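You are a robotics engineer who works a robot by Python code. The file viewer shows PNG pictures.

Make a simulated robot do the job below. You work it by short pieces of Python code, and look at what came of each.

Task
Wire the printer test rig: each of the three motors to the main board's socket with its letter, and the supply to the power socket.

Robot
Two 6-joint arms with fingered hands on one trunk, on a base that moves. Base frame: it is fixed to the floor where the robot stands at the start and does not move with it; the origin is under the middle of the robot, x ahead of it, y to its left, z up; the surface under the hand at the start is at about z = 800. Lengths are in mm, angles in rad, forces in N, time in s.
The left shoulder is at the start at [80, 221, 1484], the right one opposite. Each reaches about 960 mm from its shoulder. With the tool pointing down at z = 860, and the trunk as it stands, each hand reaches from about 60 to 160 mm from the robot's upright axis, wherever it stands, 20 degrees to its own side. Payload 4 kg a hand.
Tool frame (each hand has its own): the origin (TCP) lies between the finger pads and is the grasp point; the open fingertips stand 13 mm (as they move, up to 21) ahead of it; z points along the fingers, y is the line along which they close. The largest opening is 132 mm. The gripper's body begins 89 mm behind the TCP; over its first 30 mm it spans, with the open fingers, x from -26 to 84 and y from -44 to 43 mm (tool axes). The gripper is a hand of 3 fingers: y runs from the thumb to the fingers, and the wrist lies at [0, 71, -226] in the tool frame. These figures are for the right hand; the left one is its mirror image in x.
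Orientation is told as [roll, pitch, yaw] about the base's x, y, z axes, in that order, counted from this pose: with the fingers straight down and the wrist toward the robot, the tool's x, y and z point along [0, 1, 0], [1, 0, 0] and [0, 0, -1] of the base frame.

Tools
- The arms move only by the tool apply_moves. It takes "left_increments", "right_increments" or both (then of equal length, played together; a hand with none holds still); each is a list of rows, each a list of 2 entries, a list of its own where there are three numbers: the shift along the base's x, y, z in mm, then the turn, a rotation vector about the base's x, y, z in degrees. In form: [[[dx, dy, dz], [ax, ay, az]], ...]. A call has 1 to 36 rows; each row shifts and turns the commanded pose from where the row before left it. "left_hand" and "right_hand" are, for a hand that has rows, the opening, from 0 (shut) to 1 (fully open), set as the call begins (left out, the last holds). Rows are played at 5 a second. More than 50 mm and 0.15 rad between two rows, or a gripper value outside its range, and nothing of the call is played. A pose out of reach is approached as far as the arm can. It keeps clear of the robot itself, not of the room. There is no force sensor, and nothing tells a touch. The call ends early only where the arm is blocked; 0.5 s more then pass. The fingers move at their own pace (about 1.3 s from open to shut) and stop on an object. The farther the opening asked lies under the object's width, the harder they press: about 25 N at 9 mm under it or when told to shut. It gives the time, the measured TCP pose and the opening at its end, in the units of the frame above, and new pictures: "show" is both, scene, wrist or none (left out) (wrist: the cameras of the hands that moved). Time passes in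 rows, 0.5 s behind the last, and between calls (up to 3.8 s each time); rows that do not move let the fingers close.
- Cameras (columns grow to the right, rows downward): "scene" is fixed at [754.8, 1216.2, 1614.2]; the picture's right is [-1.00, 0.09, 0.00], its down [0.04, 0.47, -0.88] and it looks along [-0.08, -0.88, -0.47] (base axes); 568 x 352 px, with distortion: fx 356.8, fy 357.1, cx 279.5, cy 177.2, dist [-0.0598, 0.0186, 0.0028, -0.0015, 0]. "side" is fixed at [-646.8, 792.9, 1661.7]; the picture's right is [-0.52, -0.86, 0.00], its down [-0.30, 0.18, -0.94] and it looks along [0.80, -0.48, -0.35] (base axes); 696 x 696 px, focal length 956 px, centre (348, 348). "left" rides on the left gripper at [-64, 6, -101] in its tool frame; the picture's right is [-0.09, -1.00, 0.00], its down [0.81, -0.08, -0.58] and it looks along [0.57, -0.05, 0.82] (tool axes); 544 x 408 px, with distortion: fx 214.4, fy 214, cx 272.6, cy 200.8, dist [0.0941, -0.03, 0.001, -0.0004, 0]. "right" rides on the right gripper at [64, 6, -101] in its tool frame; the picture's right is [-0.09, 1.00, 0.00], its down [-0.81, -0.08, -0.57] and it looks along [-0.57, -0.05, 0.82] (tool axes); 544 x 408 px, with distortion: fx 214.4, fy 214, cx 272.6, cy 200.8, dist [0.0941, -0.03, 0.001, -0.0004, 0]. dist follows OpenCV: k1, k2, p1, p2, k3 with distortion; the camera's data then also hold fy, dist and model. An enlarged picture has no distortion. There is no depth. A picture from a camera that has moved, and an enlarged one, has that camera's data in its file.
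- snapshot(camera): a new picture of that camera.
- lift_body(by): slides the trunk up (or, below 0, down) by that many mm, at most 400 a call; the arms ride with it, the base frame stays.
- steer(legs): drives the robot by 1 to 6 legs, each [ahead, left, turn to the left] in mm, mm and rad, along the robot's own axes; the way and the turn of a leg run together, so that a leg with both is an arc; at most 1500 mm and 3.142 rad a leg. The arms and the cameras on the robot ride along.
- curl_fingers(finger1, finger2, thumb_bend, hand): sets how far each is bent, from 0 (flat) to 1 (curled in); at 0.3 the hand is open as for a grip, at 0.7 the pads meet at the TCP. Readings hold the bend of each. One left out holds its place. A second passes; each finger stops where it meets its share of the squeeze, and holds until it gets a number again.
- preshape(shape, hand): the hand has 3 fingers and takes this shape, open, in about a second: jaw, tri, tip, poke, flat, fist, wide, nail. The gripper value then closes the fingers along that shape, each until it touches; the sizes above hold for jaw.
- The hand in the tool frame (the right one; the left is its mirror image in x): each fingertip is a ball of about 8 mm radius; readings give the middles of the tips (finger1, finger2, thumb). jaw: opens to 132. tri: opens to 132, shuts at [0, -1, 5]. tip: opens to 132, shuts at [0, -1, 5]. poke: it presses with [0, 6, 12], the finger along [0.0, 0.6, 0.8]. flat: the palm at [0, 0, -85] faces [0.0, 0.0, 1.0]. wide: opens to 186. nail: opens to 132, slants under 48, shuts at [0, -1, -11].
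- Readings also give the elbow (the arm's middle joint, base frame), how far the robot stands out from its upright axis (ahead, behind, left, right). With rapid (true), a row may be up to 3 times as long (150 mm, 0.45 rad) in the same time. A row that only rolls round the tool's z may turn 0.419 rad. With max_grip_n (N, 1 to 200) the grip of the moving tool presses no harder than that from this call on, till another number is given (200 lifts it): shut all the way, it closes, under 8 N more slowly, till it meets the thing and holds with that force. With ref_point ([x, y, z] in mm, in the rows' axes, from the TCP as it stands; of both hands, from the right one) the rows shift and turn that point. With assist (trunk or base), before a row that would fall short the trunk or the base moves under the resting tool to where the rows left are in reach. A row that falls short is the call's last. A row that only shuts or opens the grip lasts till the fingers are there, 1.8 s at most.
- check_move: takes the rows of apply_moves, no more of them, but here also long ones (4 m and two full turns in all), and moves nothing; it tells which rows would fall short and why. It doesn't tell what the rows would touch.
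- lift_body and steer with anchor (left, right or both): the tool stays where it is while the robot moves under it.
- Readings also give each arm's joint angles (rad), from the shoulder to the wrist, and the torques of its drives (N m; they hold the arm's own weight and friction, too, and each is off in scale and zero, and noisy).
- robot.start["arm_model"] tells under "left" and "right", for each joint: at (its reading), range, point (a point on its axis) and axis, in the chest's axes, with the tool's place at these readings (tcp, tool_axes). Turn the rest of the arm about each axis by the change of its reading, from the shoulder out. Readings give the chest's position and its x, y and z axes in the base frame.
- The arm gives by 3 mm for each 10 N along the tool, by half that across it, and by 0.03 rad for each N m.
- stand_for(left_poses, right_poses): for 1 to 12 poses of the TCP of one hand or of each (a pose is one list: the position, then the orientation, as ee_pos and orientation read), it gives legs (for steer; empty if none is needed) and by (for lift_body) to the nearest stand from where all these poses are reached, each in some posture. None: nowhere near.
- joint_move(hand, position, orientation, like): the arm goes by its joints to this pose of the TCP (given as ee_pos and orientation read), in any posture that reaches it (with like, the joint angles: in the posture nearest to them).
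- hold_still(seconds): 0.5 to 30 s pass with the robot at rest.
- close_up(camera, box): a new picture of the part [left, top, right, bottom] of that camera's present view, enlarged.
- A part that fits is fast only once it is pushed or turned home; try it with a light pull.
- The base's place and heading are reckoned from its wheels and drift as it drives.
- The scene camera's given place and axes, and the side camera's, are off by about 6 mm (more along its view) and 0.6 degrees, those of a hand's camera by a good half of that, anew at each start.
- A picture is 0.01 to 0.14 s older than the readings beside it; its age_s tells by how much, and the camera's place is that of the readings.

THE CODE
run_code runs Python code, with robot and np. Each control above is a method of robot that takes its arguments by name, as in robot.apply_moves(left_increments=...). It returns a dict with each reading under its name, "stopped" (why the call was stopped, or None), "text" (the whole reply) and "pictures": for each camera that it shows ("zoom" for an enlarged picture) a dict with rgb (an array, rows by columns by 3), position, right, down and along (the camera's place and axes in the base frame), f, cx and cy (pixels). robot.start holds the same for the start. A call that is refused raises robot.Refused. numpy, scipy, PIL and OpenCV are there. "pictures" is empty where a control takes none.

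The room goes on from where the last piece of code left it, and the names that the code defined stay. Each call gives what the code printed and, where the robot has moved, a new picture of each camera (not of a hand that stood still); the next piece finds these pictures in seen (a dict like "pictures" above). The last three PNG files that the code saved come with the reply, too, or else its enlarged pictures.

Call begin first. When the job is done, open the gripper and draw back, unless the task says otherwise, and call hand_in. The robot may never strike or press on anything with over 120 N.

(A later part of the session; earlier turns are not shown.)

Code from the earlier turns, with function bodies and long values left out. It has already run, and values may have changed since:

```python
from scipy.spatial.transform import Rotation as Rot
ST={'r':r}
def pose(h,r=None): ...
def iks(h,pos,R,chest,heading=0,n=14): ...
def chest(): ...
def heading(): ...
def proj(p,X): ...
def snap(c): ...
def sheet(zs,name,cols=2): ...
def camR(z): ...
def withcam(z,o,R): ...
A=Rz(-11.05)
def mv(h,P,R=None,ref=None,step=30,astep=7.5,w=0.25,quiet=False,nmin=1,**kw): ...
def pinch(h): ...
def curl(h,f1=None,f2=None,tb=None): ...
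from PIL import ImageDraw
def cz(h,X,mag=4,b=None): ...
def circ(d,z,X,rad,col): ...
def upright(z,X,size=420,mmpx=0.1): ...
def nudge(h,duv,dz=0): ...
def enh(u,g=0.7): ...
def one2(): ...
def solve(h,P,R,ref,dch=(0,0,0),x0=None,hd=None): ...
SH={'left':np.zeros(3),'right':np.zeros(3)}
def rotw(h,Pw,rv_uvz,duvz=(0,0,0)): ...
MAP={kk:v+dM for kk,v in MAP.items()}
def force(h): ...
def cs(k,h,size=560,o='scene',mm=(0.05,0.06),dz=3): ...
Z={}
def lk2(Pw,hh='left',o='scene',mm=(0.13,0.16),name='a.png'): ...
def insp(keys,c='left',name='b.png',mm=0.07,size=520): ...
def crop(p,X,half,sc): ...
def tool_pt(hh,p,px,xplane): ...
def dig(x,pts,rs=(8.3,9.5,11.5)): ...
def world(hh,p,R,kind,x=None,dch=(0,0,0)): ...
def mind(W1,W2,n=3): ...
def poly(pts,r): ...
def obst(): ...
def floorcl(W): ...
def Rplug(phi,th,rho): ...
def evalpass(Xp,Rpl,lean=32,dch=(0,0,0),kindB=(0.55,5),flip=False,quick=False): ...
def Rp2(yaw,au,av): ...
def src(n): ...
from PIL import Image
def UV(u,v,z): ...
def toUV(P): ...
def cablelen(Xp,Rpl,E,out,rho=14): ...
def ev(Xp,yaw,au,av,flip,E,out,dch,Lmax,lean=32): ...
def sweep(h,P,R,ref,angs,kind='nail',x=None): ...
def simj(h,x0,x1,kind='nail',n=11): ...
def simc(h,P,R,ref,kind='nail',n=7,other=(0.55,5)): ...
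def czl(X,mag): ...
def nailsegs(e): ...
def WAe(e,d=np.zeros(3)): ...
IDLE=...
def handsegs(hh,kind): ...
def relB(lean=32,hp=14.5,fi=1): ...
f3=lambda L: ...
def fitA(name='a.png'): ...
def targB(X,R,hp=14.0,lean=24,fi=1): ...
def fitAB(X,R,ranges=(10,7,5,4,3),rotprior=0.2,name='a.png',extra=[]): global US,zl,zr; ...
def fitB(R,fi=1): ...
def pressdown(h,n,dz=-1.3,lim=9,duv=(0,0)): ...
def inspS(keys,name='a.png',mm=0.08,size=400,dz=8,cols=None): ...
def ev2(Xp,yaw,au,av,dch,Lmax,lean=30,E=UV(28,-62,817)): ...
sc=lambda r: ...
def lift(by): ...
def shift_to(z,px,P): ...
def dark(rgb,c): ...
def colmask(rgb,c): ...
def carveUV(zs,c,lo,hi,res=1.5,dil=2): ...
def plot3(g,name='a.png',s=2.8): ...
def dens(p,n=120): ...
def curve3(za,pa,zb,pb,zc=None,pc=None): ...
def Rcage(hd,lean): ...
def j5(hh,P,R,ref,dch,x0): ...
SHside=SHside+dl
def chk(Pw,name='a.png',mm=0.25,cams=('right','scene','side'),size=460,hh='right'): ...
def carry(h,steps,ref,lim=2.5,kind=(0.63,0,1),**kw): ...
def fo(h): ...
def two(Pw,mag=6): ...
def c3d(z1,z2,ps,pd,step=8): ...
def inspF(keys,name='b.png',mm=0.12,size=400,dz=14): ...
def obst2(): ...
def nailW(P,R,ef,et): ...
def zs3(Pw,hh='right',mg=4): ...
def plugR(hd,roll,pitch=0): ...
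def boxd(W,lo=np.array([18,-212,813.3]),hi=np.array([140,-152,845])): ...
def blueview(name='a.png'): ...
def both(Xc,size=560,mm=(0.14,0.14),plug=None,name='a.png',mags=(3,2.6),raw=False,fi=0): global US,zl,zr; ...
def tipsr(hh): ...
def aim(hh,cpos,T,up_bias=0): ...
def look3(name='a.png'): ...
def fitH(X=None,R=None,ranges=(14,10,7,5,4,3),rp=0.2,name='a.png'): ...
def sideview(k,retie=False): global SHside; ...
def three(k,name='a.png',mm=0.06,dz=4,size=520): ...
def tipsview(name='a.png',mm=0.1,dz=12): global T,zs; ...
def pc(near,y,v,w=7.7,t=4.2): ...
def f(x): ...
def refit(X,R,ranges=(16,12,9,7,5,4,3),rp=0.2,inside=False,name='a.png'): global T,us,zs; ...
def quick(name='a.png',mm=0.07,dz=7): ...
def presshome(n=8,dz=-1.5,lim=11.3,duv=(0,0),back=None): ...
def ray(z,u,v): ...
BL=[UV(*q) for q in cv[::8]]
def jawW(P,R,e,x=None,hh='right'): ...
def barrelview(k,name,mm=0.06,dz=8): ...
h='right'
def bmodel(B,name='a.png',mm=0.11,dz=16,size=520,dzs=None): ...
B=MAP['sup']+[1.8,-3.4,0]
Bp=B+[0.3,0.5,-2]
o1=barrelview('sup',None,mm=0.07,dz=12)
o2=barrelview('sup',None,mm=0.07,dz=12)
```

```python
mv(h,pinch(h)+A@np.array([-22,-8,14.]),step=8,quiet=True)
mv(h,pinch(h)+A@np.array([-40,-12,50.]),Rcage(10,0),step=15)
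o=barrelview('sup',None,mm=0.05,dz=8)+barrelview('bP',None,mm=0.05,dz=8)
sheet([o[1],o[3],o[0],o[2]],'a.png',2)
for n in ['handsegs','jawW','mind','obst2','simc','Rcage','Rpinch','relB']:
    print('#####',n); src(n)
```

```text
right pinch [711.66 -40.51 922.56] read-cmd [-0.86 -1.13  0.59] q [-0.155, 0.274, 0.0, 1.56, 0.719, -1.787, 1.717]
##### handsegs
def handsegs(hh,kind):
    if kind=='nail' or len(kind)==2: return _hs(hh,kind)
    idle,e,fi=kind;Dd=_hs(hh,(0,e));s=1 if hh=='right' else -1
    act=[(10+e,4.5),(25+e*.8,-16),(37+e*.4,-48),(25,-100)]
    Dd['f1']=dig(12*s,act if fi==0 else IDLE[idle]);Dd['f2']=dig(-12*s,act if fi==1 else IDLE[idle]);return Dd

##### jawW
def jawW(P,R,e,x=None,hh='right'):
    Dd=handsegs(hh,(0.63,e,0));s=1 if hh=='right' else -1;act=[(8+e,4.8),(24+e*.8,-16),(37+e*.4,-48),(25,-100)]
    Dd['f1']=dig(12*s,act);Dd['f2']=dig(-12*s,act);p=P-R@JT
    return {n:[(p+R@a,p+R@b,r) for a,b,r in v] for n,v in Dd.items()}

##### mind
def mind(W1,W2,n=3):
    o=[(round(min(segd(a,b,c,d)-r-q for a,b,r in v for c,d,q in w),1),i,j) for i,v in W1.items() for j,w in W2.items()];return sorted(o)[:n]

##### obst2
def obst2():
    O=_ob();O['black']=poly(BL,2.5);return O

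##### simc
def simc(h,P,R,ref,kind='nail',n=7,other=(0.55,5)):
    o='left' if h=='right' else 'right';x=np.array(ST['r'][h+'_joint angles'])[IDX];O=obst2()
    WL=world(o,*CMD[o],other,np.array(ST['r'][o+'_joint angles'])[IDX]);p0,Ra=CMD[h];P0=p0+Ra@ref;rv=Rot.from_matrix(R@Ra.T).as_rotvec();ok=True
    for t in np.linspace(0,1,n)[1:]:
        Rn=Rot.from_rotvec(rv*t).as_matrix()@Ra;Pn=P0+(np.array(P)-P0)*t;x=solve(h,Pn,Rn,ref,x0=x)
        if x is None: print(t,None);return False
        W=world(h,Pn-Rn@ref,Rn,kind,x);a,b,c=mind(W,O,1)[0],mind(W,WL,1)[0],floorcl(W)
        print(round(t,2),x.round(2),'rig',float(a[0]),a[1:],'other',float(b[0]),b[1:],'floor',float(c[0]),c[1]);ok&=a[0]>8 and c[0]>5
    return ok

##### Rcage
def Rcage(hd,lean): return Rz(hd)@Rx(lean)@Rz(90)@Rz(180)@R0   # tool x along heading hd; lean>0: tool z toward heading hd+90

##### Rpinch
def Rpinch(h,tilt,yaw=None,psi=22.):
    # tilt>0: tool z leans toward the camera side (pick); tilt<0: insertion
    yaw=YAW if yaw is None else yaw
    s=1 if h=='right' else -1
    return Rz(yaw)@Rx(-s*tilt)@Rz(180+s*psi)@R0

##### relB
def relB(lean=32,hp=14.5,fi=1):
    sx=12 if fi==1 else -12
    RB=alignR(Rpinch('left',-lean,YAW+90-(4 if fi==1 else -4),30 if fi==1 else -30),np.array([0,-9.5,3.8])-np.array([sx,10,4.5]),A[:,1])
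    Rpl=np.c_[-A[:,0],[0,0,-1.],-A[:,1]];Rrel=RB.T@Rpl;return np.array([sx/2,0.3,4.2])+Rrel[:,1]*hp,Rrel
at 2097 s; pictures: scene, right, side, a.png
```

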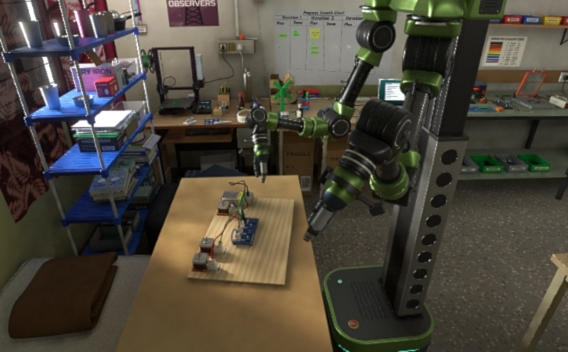

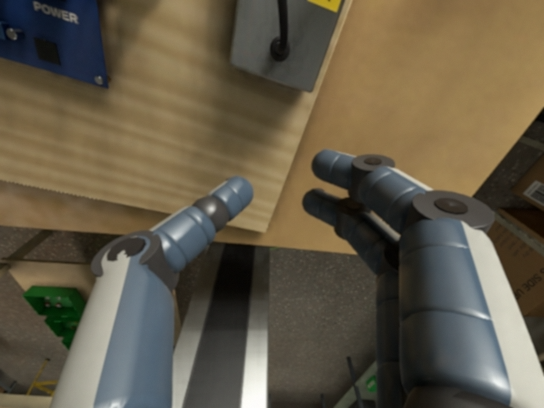

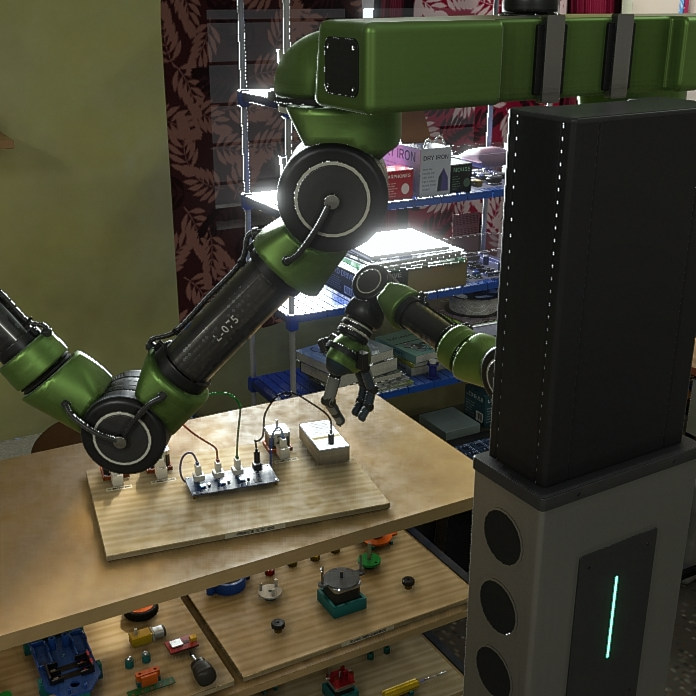

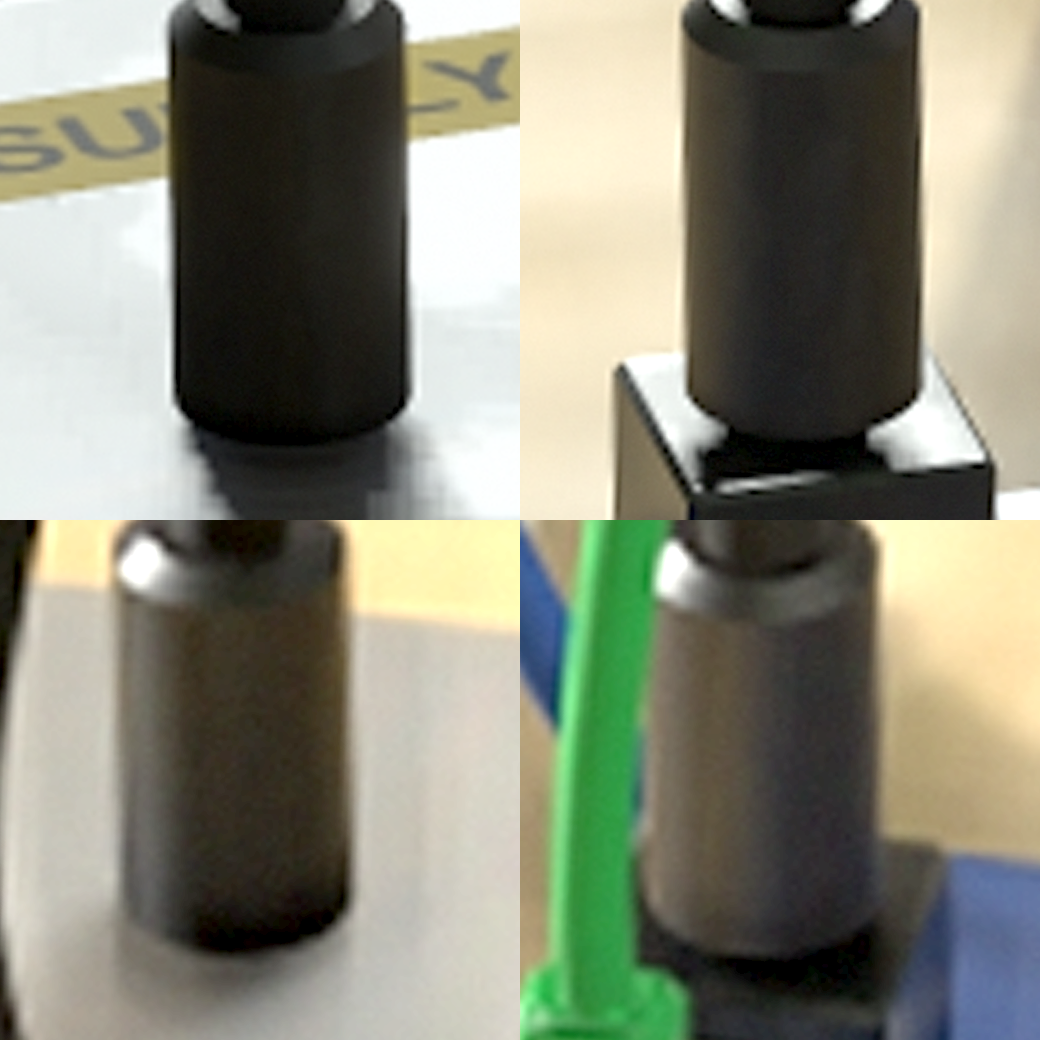

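```python
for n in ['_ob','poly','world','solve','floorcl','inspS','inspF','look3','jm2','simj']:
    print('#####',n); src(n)
O=obst2();print({n:len(v) for n,v in O.items()});print(BL)
```

```text
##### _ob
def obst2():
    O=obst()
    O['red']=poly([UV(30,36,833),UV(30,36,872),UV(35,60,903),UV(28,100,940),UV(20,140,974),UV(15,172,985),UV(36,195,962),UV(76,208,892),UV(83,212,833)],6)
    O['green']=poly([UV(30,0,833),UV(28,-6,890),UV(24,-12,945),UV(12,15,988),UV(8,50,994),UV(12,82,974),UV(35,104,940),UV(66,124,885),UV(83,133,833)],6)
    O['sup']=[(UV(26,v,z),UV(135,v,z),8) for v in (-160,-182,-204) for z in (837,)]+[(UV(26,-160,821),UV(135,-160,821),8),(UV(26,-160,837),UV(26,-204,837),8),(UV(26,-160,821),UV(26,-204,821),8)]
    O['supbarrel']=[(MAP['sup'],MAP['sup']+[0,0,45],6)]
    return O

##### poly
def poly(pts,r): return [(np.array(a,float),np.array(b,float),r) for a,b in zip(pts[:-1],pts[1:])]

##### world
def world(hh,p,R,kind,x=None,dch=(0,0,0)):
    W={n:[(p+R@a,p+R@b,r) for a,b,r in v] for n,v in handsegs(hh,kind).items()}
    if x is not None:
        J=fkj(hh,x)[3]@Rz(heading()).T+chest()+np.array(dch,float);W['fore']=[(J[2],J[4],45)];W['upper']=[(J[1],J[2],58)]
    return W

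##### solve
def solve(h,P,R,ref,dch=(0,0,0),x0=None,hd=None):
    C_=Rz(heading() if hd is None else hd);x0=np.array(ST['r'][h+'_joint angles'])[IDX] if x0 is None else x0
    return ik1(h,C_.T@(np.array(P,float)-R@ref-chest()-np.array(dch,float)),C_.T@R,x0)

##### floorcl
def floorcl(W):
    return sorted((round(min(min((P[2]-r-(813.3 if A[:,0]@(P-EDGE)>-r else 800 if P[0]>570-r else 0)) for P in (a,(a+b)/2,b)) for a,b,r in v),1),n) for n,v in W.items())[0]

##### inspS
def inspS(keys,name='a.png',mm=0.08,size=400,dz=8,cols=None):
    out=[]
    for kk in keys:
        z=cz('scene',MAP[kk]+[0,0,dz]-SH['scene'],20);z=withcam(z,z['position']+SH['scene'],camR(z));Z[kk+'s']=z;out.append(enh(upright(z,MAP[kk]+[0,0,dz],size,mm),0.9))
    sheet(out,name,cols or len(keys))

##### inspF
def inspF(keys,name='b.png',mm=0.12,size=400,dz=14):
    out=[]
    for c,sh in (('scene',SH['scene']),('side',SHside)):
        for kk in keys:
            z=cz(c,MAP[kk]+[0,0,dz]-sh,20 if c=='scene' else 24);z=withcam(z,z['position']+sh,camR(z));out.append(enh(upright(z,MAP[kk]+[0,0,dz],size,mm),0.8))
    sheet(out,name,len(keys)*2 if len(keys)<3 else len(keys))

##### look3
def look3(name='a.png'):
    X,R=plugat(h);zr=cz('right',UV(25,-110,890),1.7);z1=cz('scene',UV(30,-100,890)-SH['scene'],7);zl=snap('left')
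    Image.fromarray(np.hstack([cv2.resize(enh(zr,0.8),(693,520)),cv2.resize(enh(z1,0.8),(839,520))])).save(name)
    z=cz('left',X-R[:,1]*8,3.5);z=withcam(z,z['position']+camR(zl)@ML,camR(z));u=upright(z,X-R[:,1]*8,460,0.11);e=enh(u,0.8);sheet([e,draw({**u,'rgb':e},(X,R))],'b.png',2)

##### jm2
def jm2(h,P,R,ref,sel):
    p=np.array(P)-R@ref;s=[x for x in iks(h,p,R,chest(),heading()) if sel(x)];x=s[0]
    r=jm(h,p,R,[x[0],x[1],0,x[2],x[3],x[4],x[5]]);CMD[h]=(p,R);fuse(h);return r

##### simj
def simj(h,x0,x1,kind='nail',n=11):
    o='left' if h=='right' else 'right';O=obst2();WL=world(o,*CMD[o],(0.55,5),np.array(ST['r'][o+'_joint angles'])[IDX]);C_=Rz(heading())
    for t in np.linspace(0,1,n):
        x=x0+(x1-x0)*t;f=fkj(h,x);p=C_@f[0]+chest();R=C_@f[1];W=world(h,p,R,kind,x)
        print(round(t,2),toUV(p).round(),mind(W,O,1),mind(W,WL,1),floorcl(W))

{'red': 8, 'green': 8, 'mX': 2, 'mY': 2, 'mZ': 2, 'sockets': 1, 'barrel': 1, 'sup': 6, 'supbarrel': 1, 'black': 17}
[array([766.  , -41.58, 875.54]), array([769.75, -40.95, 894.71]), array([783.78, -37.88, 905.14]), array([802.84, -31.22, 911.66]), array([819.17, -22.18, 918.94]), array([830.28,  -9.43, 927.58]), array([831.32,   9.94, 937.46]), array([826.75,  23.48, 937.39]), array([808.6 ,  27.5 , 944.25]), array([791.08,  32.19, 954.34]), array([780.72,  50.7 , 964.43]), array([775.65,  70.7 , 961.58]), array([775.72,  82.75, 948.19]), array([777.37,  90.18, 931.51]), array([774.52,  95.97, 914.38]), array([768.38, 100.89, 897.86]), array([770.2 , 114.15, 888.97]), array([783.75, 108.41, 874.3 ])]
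at 2097 s; pictures: none, as the robot has not moved
```

```python
def overlay(Pw,mm=0.5,size=760,name='a.png',Ws=()):
    O=obst2();out=[]
    for c,sh,mg in (('scene',SH['scene'],4.2),('side',SHside,3.2)):
        z=cz(c,Pw-sh,mg*0.5/mm);z=withcam(z,z['position']+sh,camR(z));u=upright(z,Pw,size,mm);im=Image.fromarray(enh(u,0.9));d=ImageDraw.Draw(im)
        for n,col in (('red',(255,0,255)),('green',(0,255,255)),('black',(255,255,0))):
            for a,b,r in O[n]: d.line([tuple(q) for q in proj(u,np.array([a,b]))],fill=col)
        for W in Ws:
            for n,v in W.items():
                for a,b,r in v: d.line([tuple(q) for q in proj(u,np.array([a,b]))],fill=(255,255,255))
        out.append(np.array(im));Z['ov'+c]=u
    sheet(out,name,2)
overlay(UV(40,20,900),0.55)
```

```text
at 2097 s; pictures: a.png
```

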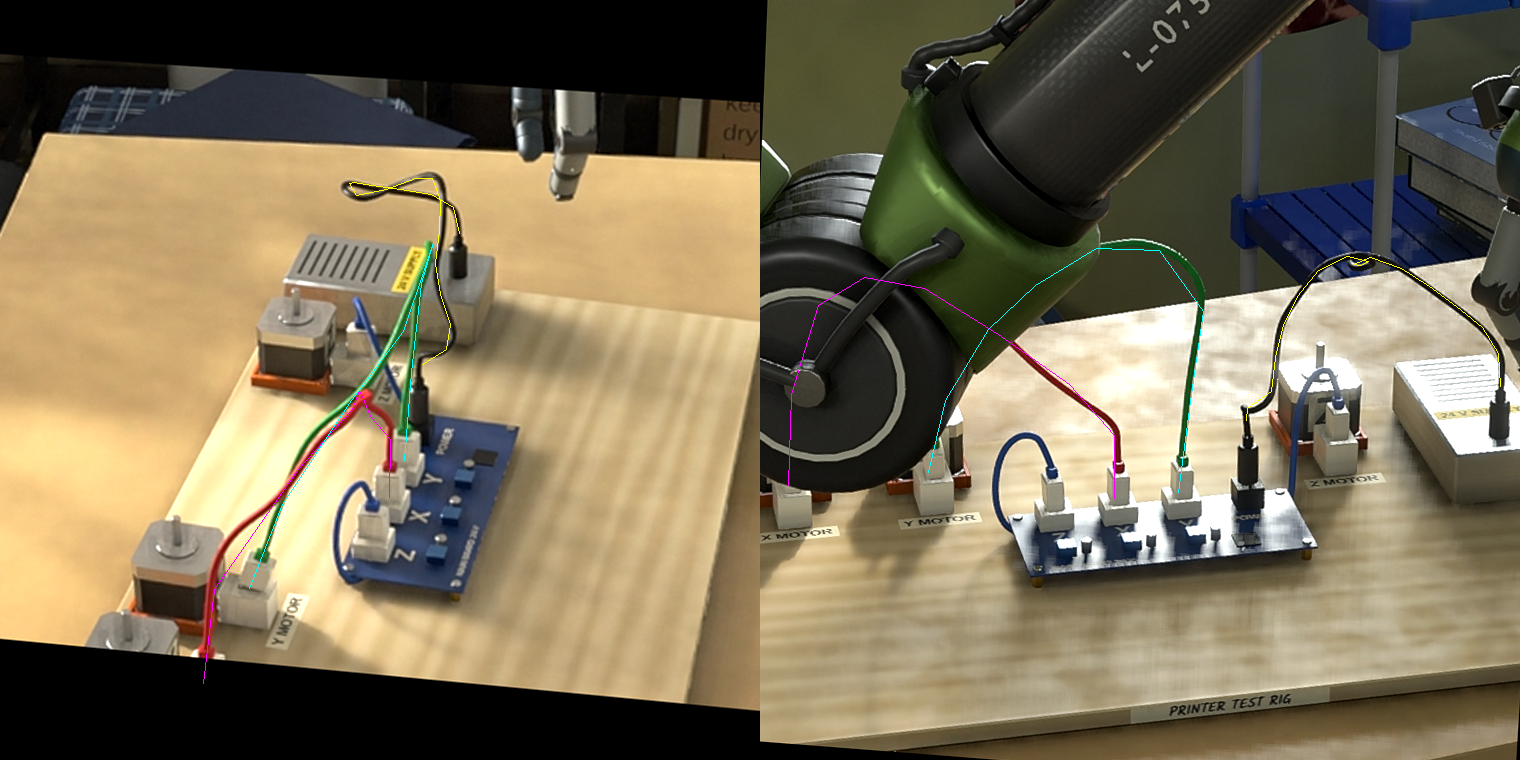

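```python
print(IDLE.keys(),toUV(MAP['bP']),toUV(MAP['mY']),chest(),heading());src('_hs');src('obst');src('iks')
def Rfor(hh,fi,phi,lam):
    s=1 if hh=='right' else -1;F=np.array([12.*s*(1 if fi==0 else -1),11.5,5.]);T=np.array([0,-8.7,4.2]);d=(T-F)/np.linalg.norm(T-F)
    zt=np.array([0,0,1.]);zt=zt-d*(d@zt);zt/=np.linalg.norm(zt);Mt=np.c_[d,zt,np.cross(d,zt)]
    dw=A@np.array([np.cos(np.radians(phi)),np.sin(np.radians(phi)),0]);zw=Rot.from_rotvec(dw*lam,degrees=True).as_matrix()@np.array([0,0,-1.])
    return np.c_[dw,zw,np.cross(dw,zw)]@Mt.T,(F+T)/2
```

```text
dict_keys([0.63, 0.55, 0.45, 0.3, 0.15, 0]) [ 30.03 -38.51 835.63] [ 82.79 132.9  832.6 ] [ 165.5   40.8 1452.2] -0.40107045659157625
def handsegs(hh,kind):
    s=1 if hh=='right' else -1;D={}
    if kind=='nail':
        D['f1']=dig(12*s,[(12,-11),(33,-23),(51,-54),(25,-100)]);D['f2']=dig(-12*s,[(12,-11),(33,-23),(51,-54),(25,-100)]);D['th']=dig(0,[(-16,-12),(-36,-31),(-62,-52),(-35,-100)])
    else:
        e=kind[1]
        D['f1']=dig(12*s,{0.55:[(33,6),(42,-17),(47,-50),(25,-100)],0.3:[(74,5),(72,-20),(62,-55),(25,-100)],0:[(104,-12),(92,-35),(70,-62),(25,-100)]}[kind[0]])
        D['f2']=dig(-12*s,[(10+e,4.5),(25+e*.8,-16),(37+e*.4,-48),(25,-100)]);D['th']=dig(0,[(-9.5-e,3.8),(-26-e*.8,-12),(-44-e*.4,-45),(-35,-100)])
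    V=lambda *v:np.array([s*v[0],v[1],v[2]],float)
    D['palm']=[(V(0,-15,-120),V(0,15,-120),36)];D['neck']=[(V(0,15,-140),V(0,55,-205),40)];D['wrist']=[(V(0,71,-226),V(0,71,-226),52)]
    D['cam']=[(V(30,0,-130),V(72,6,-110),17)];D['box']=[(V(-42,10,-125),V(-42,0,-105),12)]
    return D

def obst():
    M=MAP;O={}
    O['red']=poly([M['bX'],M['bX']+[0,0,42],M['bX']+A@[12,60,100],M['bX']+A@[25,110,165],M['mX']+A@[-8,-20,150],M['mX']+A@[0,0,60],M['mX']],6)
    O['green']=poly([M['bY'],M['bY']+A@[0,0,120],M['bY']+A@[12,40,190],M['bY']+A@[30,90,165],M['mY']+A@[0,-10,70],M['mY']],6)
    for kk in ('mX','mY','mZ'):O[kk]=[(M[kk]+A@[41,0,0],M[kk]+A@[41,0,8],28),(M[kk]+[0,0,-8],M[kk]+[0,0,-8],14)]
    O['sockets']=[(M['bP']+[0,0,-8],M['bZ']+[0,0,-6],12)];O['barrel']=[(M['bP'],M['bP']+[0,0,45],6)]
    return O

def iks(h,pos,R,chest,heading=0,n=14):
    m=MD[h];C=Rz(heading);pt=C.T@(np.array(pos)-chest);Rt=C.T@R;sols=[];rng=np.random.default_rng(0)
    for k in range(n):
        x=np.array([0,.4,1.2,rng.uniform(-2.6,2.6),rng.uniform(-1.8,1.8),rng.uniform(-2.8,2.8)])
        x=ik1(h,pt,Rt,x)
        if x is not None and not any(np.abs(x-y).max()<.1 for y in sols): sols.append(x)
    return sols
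at 2097 s; pictures: none, as the robot has not moved
```

```python
O=obst2();O2={n:v for n,v in O.items() if n not in('barrel','sockets')};O2['black']=O['black'][:-1]
O2['bY']=[(MAP['bY']+[0,0,-4],MAP['bY']+[0,0,18],9)];O2['blue']=poly([MAP['mZ'],MAP['mZ']+[0,0,42],UV(62,-88,880),UV(45,-66,860),UV(38,-58,815)],4)
Pp=MAP['bP']+[0,0,17.]
res=[]
for hh in ('right','left'):
  for fi in (0,1):
    for phi in range(0,360,15):
      for lam in (-60,-50,-40,-30,-15,0,15,30,40,50,60):
        R,mid_=Rfor(hh,fi,phi,lam);p=Pp-R@mid_;W=world(hh,p,R,(0.55,5,fi))
        zmin=min(min(a[2],b[2])-r for v in W.values() for a,b,r in v)
        if zmin<834: continue
        c=mind(W,O2,1)[0]
        if c[0]>3: res.append((c[0],hh,fi,phi,lam,c[1:],round(zmin)))
print(len(res))
ok=[]
for r in sorted(res,reverse=True):
    c,hh,fi,phi,lam=r[:5];R,mid_=Rfor(hh,fi,phi,lam);p=Pp-R@mid_
    s=iks(hh,p,R,chest(),heading(),n=6)
    for x in s:
        W=world(hh,p,R,(0.55,5,fi),x);f=floorcl(W);cc=mind({n:W[n] for n in('fore','upper')},O2,1)[0]
        if f[0]>8 and cc[0]>8: ok.append((r,x));print(r,x.round(2),f)
```

```text
3
(np.float64(3.8), 'right', 1, 165, -50, ('palm', 'black'), 842) [-0.26  0.5   0.86  0.69 -1.56 -0.15] (np.float64(28.9), 'th')
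(np.float64(3.8), 'right', 1, 165, -50, ('palm', 'black'), 842) [-0.26  0.5   0.86 -2.45  1.56  2.99] (np.float64(28.9), 'th')
(np.float64(3.1), 'right', 1, 105, -60, ('f2', 'blue'), 841) [-0.57  0.17  1.26  0.37 -0.66  1.03] (np.float64(28.2), 'th')
(np.float64(3.1), 'left', 0, 105, -60, ('f1', 'blue'), 841) [-0.52  0.13  1.3  -0.83 -1.35  0.01] (np.float64(28.2), 'th')
at 2097 s; pictures: none, as the robot has not moved
```

```python
O2['green']=[(a,b,2.5) for a,b,r in O['green']];O2['red']=[(a,b,2.5) for a,b,r in O['red']];O2['blue']=[(a,b,2.2) for a,b,r in O2['blue']]
res=[]
for hh in ('right','left'):
  for fi in (0,1):
    for phi in range(0,360,15):
      for lam in (-70,-60,-50,-40,-30,30,40,50,60,70):
        R,mid_=Rfor(hh,fi,phi,lam);p=Pp-R@mid_;W=world(hh,p,R,(0.63,3,fi))
        zmin=min(min(a[2],b[2])-r for v in W.values() for a,b,r in v)
        if zmin<830: continue
        c=mind(W,O2,2)
        if c[0][0]>1: res.append((float(c[0][0]),hh,fi,phi,lam,c[0][1:],float(c[1][0]),c[1][1:],round(zmin)))
print(len(res))
for r in sorted(res,reverse=True)[:45]:
    c,hh,fi,phi,lam=r[:5];R,mid_=Rfor(hh,fi,phi,lam);p=Pp-R@mid_
    s=iks(hh,p,R,chest(),heading(),n=6);out=[]
    for x in s:
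        W=world(hh,p,R,(0.63,3,fi),x);f=floorcl(W);cc=mind({n:W[n] for n in('fore','upper')},O2,1)[0]
        out.append((x.round(2).tolist(),float(f[0]),f[1],float(cc[0])))
    print(r,'zt',(A.T@R[:,2]).round(2),'xt',(A.T@R[:,0]).round(2),out)
```

```text
27
(6.3, 'right', 0, 270, -30, ('f1', 'bY'), 6.6, ('th', 'blue'), 832) zt [-0.5   0.03 -0.87] xt [-0.74  0.51  0.44] []
(6.3, 'left', 1, 270, -30, ('f2', 'bY'), 6.6, ('th', 'blue'), 832) zt [-0.5   0.03 -0.87] xt [-0.74  0.51  0.44] []
(5.1, 'right', 0, 255, -30, ('palm', 'black'), 9.2, ('f1', 'bY'), 832) zt [-0.47  0.16 -0.87] xt [-0.58  0.68  0.44] []
(5.1, 'left', 1, 255, -30, ('palm', 'black'), 9.2, ('f2', 'bY'), 832) zt [-0.47  0.16 -0.87] xt [-0.58  0.68  0.44] []
(4.4, 'right', 1, 270, 30, ('th', 'blue'), 6.2, ('f2', 'bY'), 832) zt [ 0.5   0.03 -0.87] xt [-0.74 -0.51 -0.44] [([-0.74, 0.54, 0.79, -1.04, -1.47, -0.81], 18.4, 'f1', 92.1), ([-0.74, 0.54, 0.8, 2.1, 1.47, 2.33], 18.4, 'f1', 92.2)]
(3.9, 'right', 1, 135, 30, ('palm', 'green'), 4.8, ('th', 'green'), 832) zt [-0.33 -0.38 -0.87] xt [ 0.16  0.88 -0.44] []
(3.9, 'right', 1, 120, -70, ('f2', 'blue'), 5.7, ('f1', 'black'), 839) zt [ 0.83  0.44 -0.34] xt [0.01 0.6  0.8 ] [([-0.46, 0.12, 1.21, 0.83, -0.64, 0.3], 25.7, 'th', 129.2)]
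(3.9, 'left', 0, 135, 30, ('palm', 'green'), 4.8, ('th', 'green'), 832) zt [-0.33 -0.38 -0.87] xt [ 0.16  0.88 -0.44] []
(3.8, 'right', 1, 165, -50, ('palm', 'black'), 5.2, ('f2', 'blue'), 843) zt [ 0.23  0.73 -0.64] xt [-0.35  0.68  0.65] [([-0.26, 0.5, 0.86, 0.69, -1.56, -0.15], 29.7, 'th', 69.8), ([-0.26, 0.5, 0.86, -2.45, 1.56, 2.99], 29.7, 'th', 69.7)]
(3.7, 'right', 1, 120, -60, ('f2', 'blue'), 4.4, ('f1', 'black'), 842) zt [ 0.77  0.4  -0.5 ] xt [0.13 0.66 0.74] [([-0.45, 0.16, 1.26, 0.66, -0.85, 0.56], 28.9, 'th', 115.8)]
(3.7, 'left', 0, 120, -60, ('f1', 'blue'), 4.4, ('f2', 'black'), 842) zt [ 0.77  0.4  -0.5 ] xt [0.13 0.66 0.74] [([-0.58, 0.26, 1.13, -0.81, -1.55, 0.26], 28.9, 'th', 115.7), ([-0.58, 0.26, 1.14, 2.33, 1.55, -2.88], 28.9, 'th', 115.9)]
(3.2, 'left', 1, 120, -30, ('th', 'green'), 3.8, ('box', 'black'), 832) zt [ 0.45  0.22 -0.87] xt [ 0.89 -0.07  0.44] [([-0.53, 0.29, 1.17, -1.03, -1.48, -0.96], 18.4, 'f1', 98.7), ([-0.53, 0.29, 1.17, 2.11, 1.48, 2.18], 18.4, 'f1', 98.7)]
(3.1, 'left', 1, 270, 70, ('f1', 'black'), 4.8, ('f1', 'green'), 839) zt [ 0.94  0.03 -0.34] xt [-0.31  0.51 -0.8 ] [([-0.17, -0.02, 1.38, 0.89, -0.76, 0.19], 25.7, 'th', 139.0)]
(2.6, 'right', 0, 270, 60, ('f2', 'green'), 4.5, ('f1', 'green'), 842) zt [ 0.87  0.03 -0.5 ] xt [-0.44  0.51 -0.74] [([-0.79, 0.51, 0.74, -0.81, -1.5, 0.4], 28.9, 'th', 115.2), ([-0.79, 0.51, 0.74, 2.33, 1.5, -2.74], 28.9, 'th', 115.1)]
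(2.6, 'left', 1, 270, 60, ('f1', 'green'), 4.5, ('f2', 'green'), 842) zt [ 0.87  0.03 -0.5 ] xt [-0.44  0.51 -0.74] [([-0.17, 0.02, 1.44, 0.72, -0.95, 0.45], 28.9, 'th', 115.1)]
(2.5, 'right', 0, 285, 50, ('f2', 'green'), 4.7, ('th', 'blue'), 843) zt [ 0.73  0.23 -0.64] xt [-0.68  0.35 -0.65] [([-0.71, 0.39, 1.03, -0.72, -1.46, -0.06], 29.7, 'th', 107.5)]
(2.5, 'left', 1, 285, 50, ('f1', 'green'), 4.7, ('th', 'blue'), 843) zt [ 0.73  0.23 -0.64] xt [-0.68  0.35 -0.65] [([-0.28, 0.07, 1.47, 0.46, -0.96, 0.99], 29.7, 'th', 107.4), ([-0.28, 0.07, 1.47, -2.68, 0.96, -2.15], 29.7, 'th', 107.4)]
(2.0, 'right', 0, 285, 60, ('f2', 'black'), 4.4, ('th', 'blue'), 842) zt [ 0.83  0.26 -0.5 ] xt [-0.56  0.38 -0.74] [([-0.74, 0.34, 1.02, -0.85, -1.35, 0.12], 28.9, 'th', 130.5)]
(2.0, 'left', 1, 285, 60, ('f1', 'black'), 4.4, ('th', 'blue'), 842) zt [ 0.83  0.26 -0.5 ] xt [-0.56  0.38 -0.74] [([-0.3, 0.01, 1.45, 0.47, -0.74, 0.88], 28.9, 'th', 130.4), ([-0.3, 0.01, 1.45, -2.67, 0.74, -2.26], 28.9, 'th', 130.5)]
(1.6, 'right', 1, 120, 30, ('th', 'green'), 4.9, ('f2', 'blue'), 832) zt [-0.42 -0.28 -0.87] xt [ 0.38  0.81 -0.44] []
(1.6, 'right', 1, 105, -70, ('f1', 'black'), 6.5, ('f2', 'blue'), 839) zt [ 0.92  0.21 -0.34] xt [0.17 0.57 0.8 ] [([-0.59, 0.14, 1.19, 0.37, -0.41, 0.93], 25.7, 'th', 145.7)]
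(1.6, 'left', 0, 120, 30, ('th', 'green'), 4.9, ('f1', 'blue'), 832) zt [-0.42 -0.28 -0.87] xt [ 0.38  0.81 -0.44] []
(1.4, 'right', 1, 150, -50, ('f2', 'blue'), 5.5, ('f1', 'black'), 843) zt [ 0.41  0.65 -0.64] xt [-0.16  0.75  0.65] [([-0.3, 0.36, 1.07, 0.72, -1.42, 0.12], 29.7, 'th', 78.6)]
(1.4, 'left', 0, 150, -50, ('f1', 'blue'), 5.5, ('f2', 'black'), 843) zt [ 0.41  0.65 -0.64] xt [-0.16  0.75  0.65] [([-0.55, 0.61, 0.66, -0.5, -1.79, 0.64], 29.7, 'th', 78.5), ([-0.55, 0.61, 0.66, 2.64, 1.79, -2.5], 29.7, 'th', 78.6)]
(1.2, 'right', 0, 90, 50, ('f1', 'blue'), 1.9, ('th', 'bY'), 843) zt [-0.77 -0.03 -0.64] xt [ 0.57 -0.51 -0.65] []
(1.2, 'left', 1, 285, -30, ('th', 'blue'), 1.7, ('f2', 'green'), 832) zt [-0.49 -0.1  -0.87] xt [-0.84  0.3   0.44] []
(1.2, 'left', 1, 90, 50, ('f2', 'blue'), 1.9, ('th', 'bY'), 843) zt [-0.77 -0.03 -0.64] xt [ 0.57 -0.51 -0.65] []
at 2097 s; pictures: none, as the robot has not moved
```

```python
res=[]
for idle in (0.63,0.55,0.45,0.3):
  for phi in range(95,141,5):
    for lam in (-75,-70,-65,-60,-55,-50,-45):
        R,mid_=Rfor('right',1,phi,lam);cs=[]
        for back,e in ((0,2),(0,6),(10,6),(25,6)):
            p=Pp-R@mid_-R[:,2]*back;W=world('right',p,R,(idle,e,1));cs.append(mind(W,O2,1)[0])
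        res.append((float(min(cs)[0]),idle,phi,lam,[(float(c[0]),)+c[1:] for c in cs]))
for r in sorted(res,reverse=True)[:14]:print(r)
```

```text
(4.5, 0.45, 105, -75, [(7.1, 'th', 'bY'), (4.5, 'f2', 'blue'), (11.0, 'th', 'bY'), (13.8, 'f1', 'black')])
(4.5, 0.3, 105, -75, [(7.1, 'th', 'bY'), (4.5, 'f2', 'blue'), (11.0, 'th', 'bY'), (22.9, 'th', 'bY')])
(4.4, 0.45, 105, -70, [(7.2, 'f2', 'blue'), (4.4, 'f2', 'blue'), (11.1, 'f2', 'blue'), (13.4, 'f1', 'black')])
(4.4, 0.3, 105, -70, [(7.2, 'f2', 'blue'), (4.4, 'f2', 'blue'), (11.1, 'f2', 'blue'), (22.9, 'th', 'bY')])
(4.3, 0.45, 105, -65, [(7.2, 'f2', 'blue'), (4.3, 'f2', 'blue'), (10.9, 'f2', 'blue'), (12.9, 'f1', 'black')])
(4.3, 0.3, 105, -65, [(7.2, 'f2', 'blue'), (4.3, 'f2', 'blue'), (10.9, 'f2', 'blue'), (20.8, 'f2', 'black')])
(4.3, 0.3, 100, -45, [(4.7, 'f1', 'black'), (4.3, 'th', 'bY'), (6.5, 'f1', 'black'), (9.1, 'f1', 'black')])
(4.2, 0.45, 105, -60, [(7.1, 'f2', 'blue'), (4.2, 'f2', 'blue'), (10.6, 'f2', 'blue'), (12.3, 'f1', 'black')])
(4.2, 0.45, 100, -50, [(6.0, 'th', 'bY'), (4.2, 'th', 'bY'), (7.8, 'f1', 'black'), (8.1, 'f1', 'black')])
(4.2, 0.3, 105, -60, [(7.1, 'f2', 'blue'), (4.2, 'f2', 'blue'), (10.6, 'f2', 'blue'), (18.0, 'f2', 'black')])
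(4.2, 0.3, 100, -50, [(6.0, 'th', 'bY'), (4.2, 'th', 'bY'), (9.4, 'th', 'bY'), (12.0, 'f2', 'black')])
(4.1, 0.45, 105, -55, [(7.1, 'f2', 'blue'), (4.1, 'f2', 'blue'), (10.1, 'f1', 'black'), (10.3, 'f1', 'black')])
(4.1, 0.45, 100, -55, [(6.0, 'th', 'bY'), (4.1, 'th', 'bY'), (9.4, 'th', 'bY'), (9.9, 'f1', 'black')])
(4.1, 0.3, 105, -55, [(7.1, 'f2', 'blue'), (4.1, 'f2', 'blue'), (10.3, 'f2', 'blue'), (15.3, 'f2', 'black')])
at 2097 s; pictures: none, as the robot has not moved
```

```python
RP,midP=Rfor('right',1,105,-55);kindP=(0.45,6,1)
P1=UV(-55,-140,925);P2=Pp-RP[:,2]*62
print(toUV(pinch(h)),toUV(P2))
print(simc(h,P1,RP,midP,kindP,7,(0.55,5)))
x=solve(h,P1,RP,midP)
for t in np.linspace(0,1,6):
    Pn=P1+(P2-P1)*t;x=solve(h,Pn,RP,midP,x0=x);W=world(h,Pn-RP@midP,RP,kindP,x);print(x.round(2),mind(W,obst2(),2),floorcl(W))
print(solve(h,Pp,RP,midP,x0=x))
```

```text
[ -12.84 -198.28  922.56] [-19.54 -49.61 888.17]
0.17 [-0.21  0.2   1.66  0.65 -1.71  1.62] rig 50.2 ('f1', 'supbarrel') other 324.9 ('upper', 'upper') floor 101.5 f2
0.33 [-0.26  0.12  1.76  0.58 -1.62  1.53] rig 48.9 ('f1', 'supbarrel') other 325.0 ('upper', 'upper') floor 102.1 f2
0.5 [-0.32  0.04  1.83  0.51 -1.5   1.42] rig 51.8 ('f1', 'supbarrel') other 325.4 ('upper', 'upper') floor 102.0 th
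0.67 [-0.38 -0.04  1.88  0.45 -1.36  1.32] rig 58.5 ('f1', 'supbarrel') other 325.7 ('upper', 'upper') floor 101.7 th
0.83 [-0.44 -0.11  1.9   0.4  -1.21  1.22] rig 68.3 ('f1', 'supbarrel') other 325.7 ('upper', 'upper') floor 101.3 th
1.0 [-0.5  -0.18  1.9   0.35 -1.03  1.11] rig 80.1 ('f1', 'supbarrel') other 325.7 ('upper', 'upper') floor 100.7 th
True
[-0.5  -0.18  1.9   0.35 -1.03  1.11] [(np.float64(80.1), 'f1', 'supbarrel'), (np.float64(80.9), 'f1', 'black')] (np.float64(100.7), 'th')
[-0.52 -0.13  1.83  0.33 -1.01  1.14] [(np.float64(64.5), 'f1', 'black'), (np.float64(76.5), 'f1', 'supbarrel')] (np.float64(93.3), 'th')
[-0.55 -0.09  1.77  0.32 -0.98  1.16] [(np.float64(50.5), 'f1', 'black'), (np.float64(63.7), 'th', 'black')] (np.float64(85.9), 'th')
[-0.57 -0.04  1.7   0.31 -0.95  1.18] [(np.float64(40.3), 'f1', 'black'), (np.float64(48.8), 'th', 'black')] (np.float64(78.6), 'th')
[-0.6   0.01  1.62  0.29 -0.92  1.19] [(np.float64(29.3), 'f1', 'black'), (np.float64(38.1), 'th', 'black')] (np.float64(71.2), 'th')
[-0.61  0.06  1.54  0.29 -0.88  1.21] [(np.float64(13.0), 'f1', 'black'), (np.float64(24.1), 'f2', 'black')] (np.float64(63.8), 'th')
[-0.55  0.19  1.27  0.38 -0.77  1.06]
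at 2097 s; pictures: none, as the robot has not moved
```

```python
k='bP'
mv(h,P1,RP,ref=midP,step=25,astep=6)
curl(h,f1=0.42,f2=0.645,tb=0.665)
mv(h,P2,RP,ref=midP,step=15)
def bmodel(B,name='a.png',mm=0.11,dz=16,size=520,gap=1.3,cams=None):
    zs=[]
    z=cz(h,B+[0,0,dz],max(1,min(4,np.linalg.norm(snap(h)['position']-B)*408/214/(size*mm)/1.2)));zs.append(z)
    for c,sh,mg in (('scene',SH['scene'],min(20,2.0/mm)),('side',SHside,min(24,2.4/mm))):
        z=cz(c,B+[0,0,dz]-sh,mg);zs.append(withcam(z,z['position']+sh,camR(z)))
    p,Rc=pose(h);T=[p+Rc@np.array(t) for t in ST['r'][h+'_fingertips']];ims=[];t=np.linspace(0,2*np.pi,40)
    for z in zs:
        u=upright(z,B+[0,0,dz],size,mm);im=Image.fromarray(enh(u,0.7));d=ImageDraw.Draw(im)
        for i in range(3):circ(d,u,T[i],8,(0,255,0))
        for r_,zz in ((5.75,gap),(5.75,gap+20.3),(3.2,gap+27.5)):
            d.line([tuple(q) for q in proj(u,B+np.c_[r_*np.cos(t),r_*np.sin(t),0*t+zz])],fill=(255,60,60))
        ims.append(np.array(im))
    sheet(ims,name,3);print('tips rel B',[(A.T@(q-B)).round(1) for q in T]);return zs
B=MAP['bP'].copy();zs=bmodel(B,mm=0.25,dz=25)
```

```text
right pinch [686.61  32.57 932.74] read-cmd [-1.1   0.12  0.31] q [-0.497, -0.183, 0.0, 1.911, 0.351, -1.038, 1.112]
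right tips [[12.4, 52.4, 6.2], [-12.0, 18.9, 4.2], [0.7, -16.5, 4.3]] [0.43, 0.64, 0.66]
right pinch [739.21 114.32 895.82] read-cmd [ 0.1  -0.08 -0.06] q [-0.62, 0.051, 0.0, 1.559, 0.284, -0.885, 1.206]
tips rel B [array([-16.3, -40.3,  87.3]), array([-43.5, -28.3,  56.1]), array([-56. ,   6.6,  49.5])]
at 2103 s; pictures: scene, right, side, a.png
```

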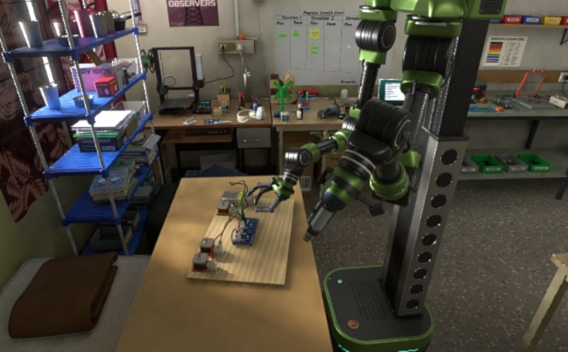

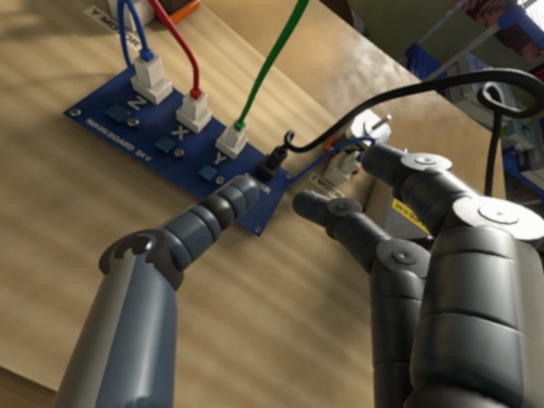

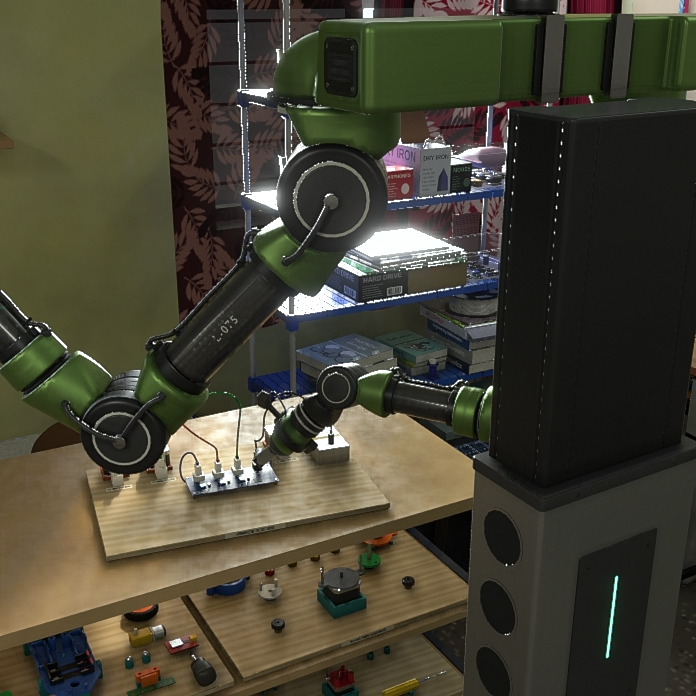

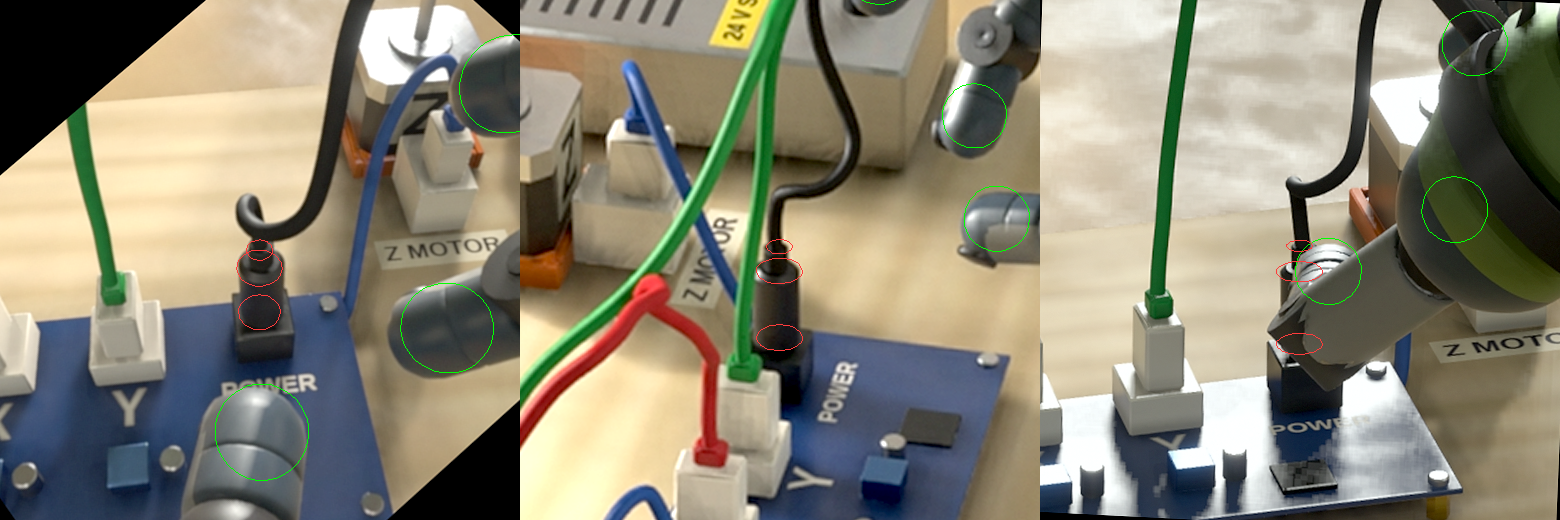

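```python
mv(h,Pp-RP[:,2]*16,RP,ref=midP,step=8)
zs=bmodel(B,mm=0.14,dz=18)
```

```text
right pinch [776.85 115.38 869.29] read-cmd [-0.08  0.37 -0.69] q [-0.571, 0.147, 0.0, 1.363, 0.354, -0.808, 1.103]
tips rel B [array([ 20.3, -31.6,  60.3]), array([ -6.9, -19.6,  29.1]), array([-19.5,  15.2,  22.5])]
at 2105 s; pictures: scene, right, side, a.png
```

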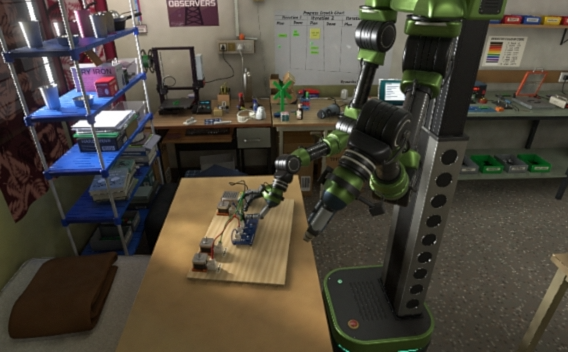

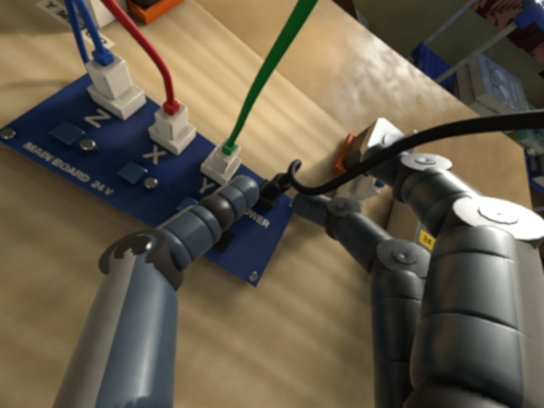

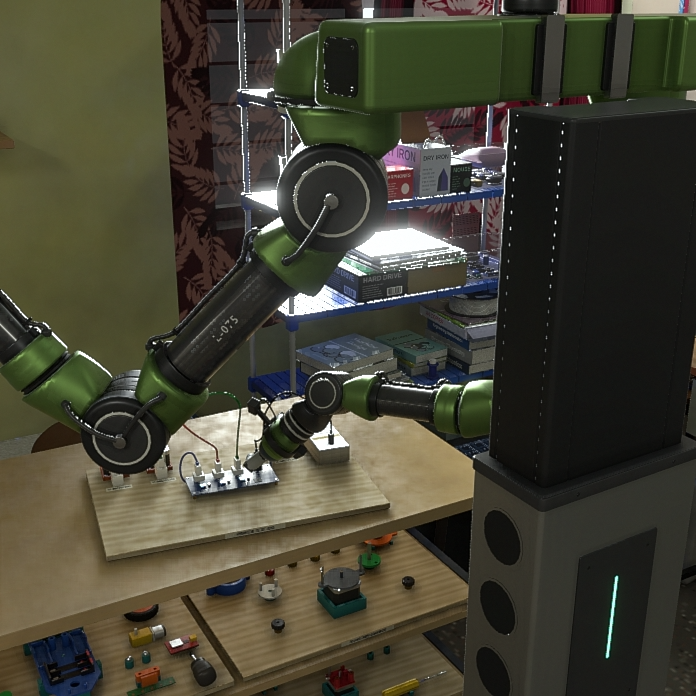

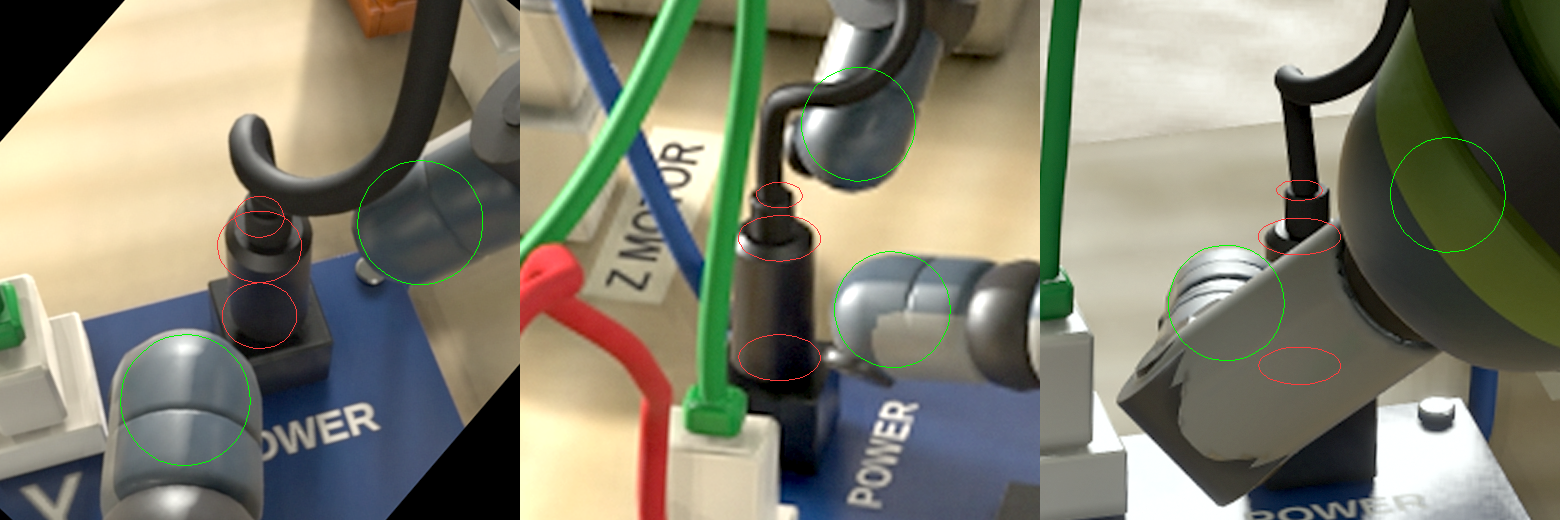

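```python
B=MAP['bP']+A@[0.8,-1.3,0];Pp=B+[0,0,16.5]
mv(h,Pp,RP,ref=midP,step=5,w=0.15)
curl(h,f2=0.66,tb=0.68)
zs=bmodel(B,mm=0.09,dz=12)
```

```text
right pinch [790.59 114.32 859.62] read-cmd [ 0.58  0.87 -1.12] q [-0.552, 0.185, 0.0, 1.288, 0.384, -0.778, 1.058]
right tips [[11.9, 54.7, 5.8], [-12.3, 13.7, 6.6], [0.1, -11.7, 4.0]] [0.42, 0.66, 0.68]
tips rel B [array([ 33.4, -28.4,  50.3]), array([  5.5, -12.2,  15.3]), array([-4.4, 14.4, 14.4])]
at 2108 s; pictures: scene, right, side, a.png
```

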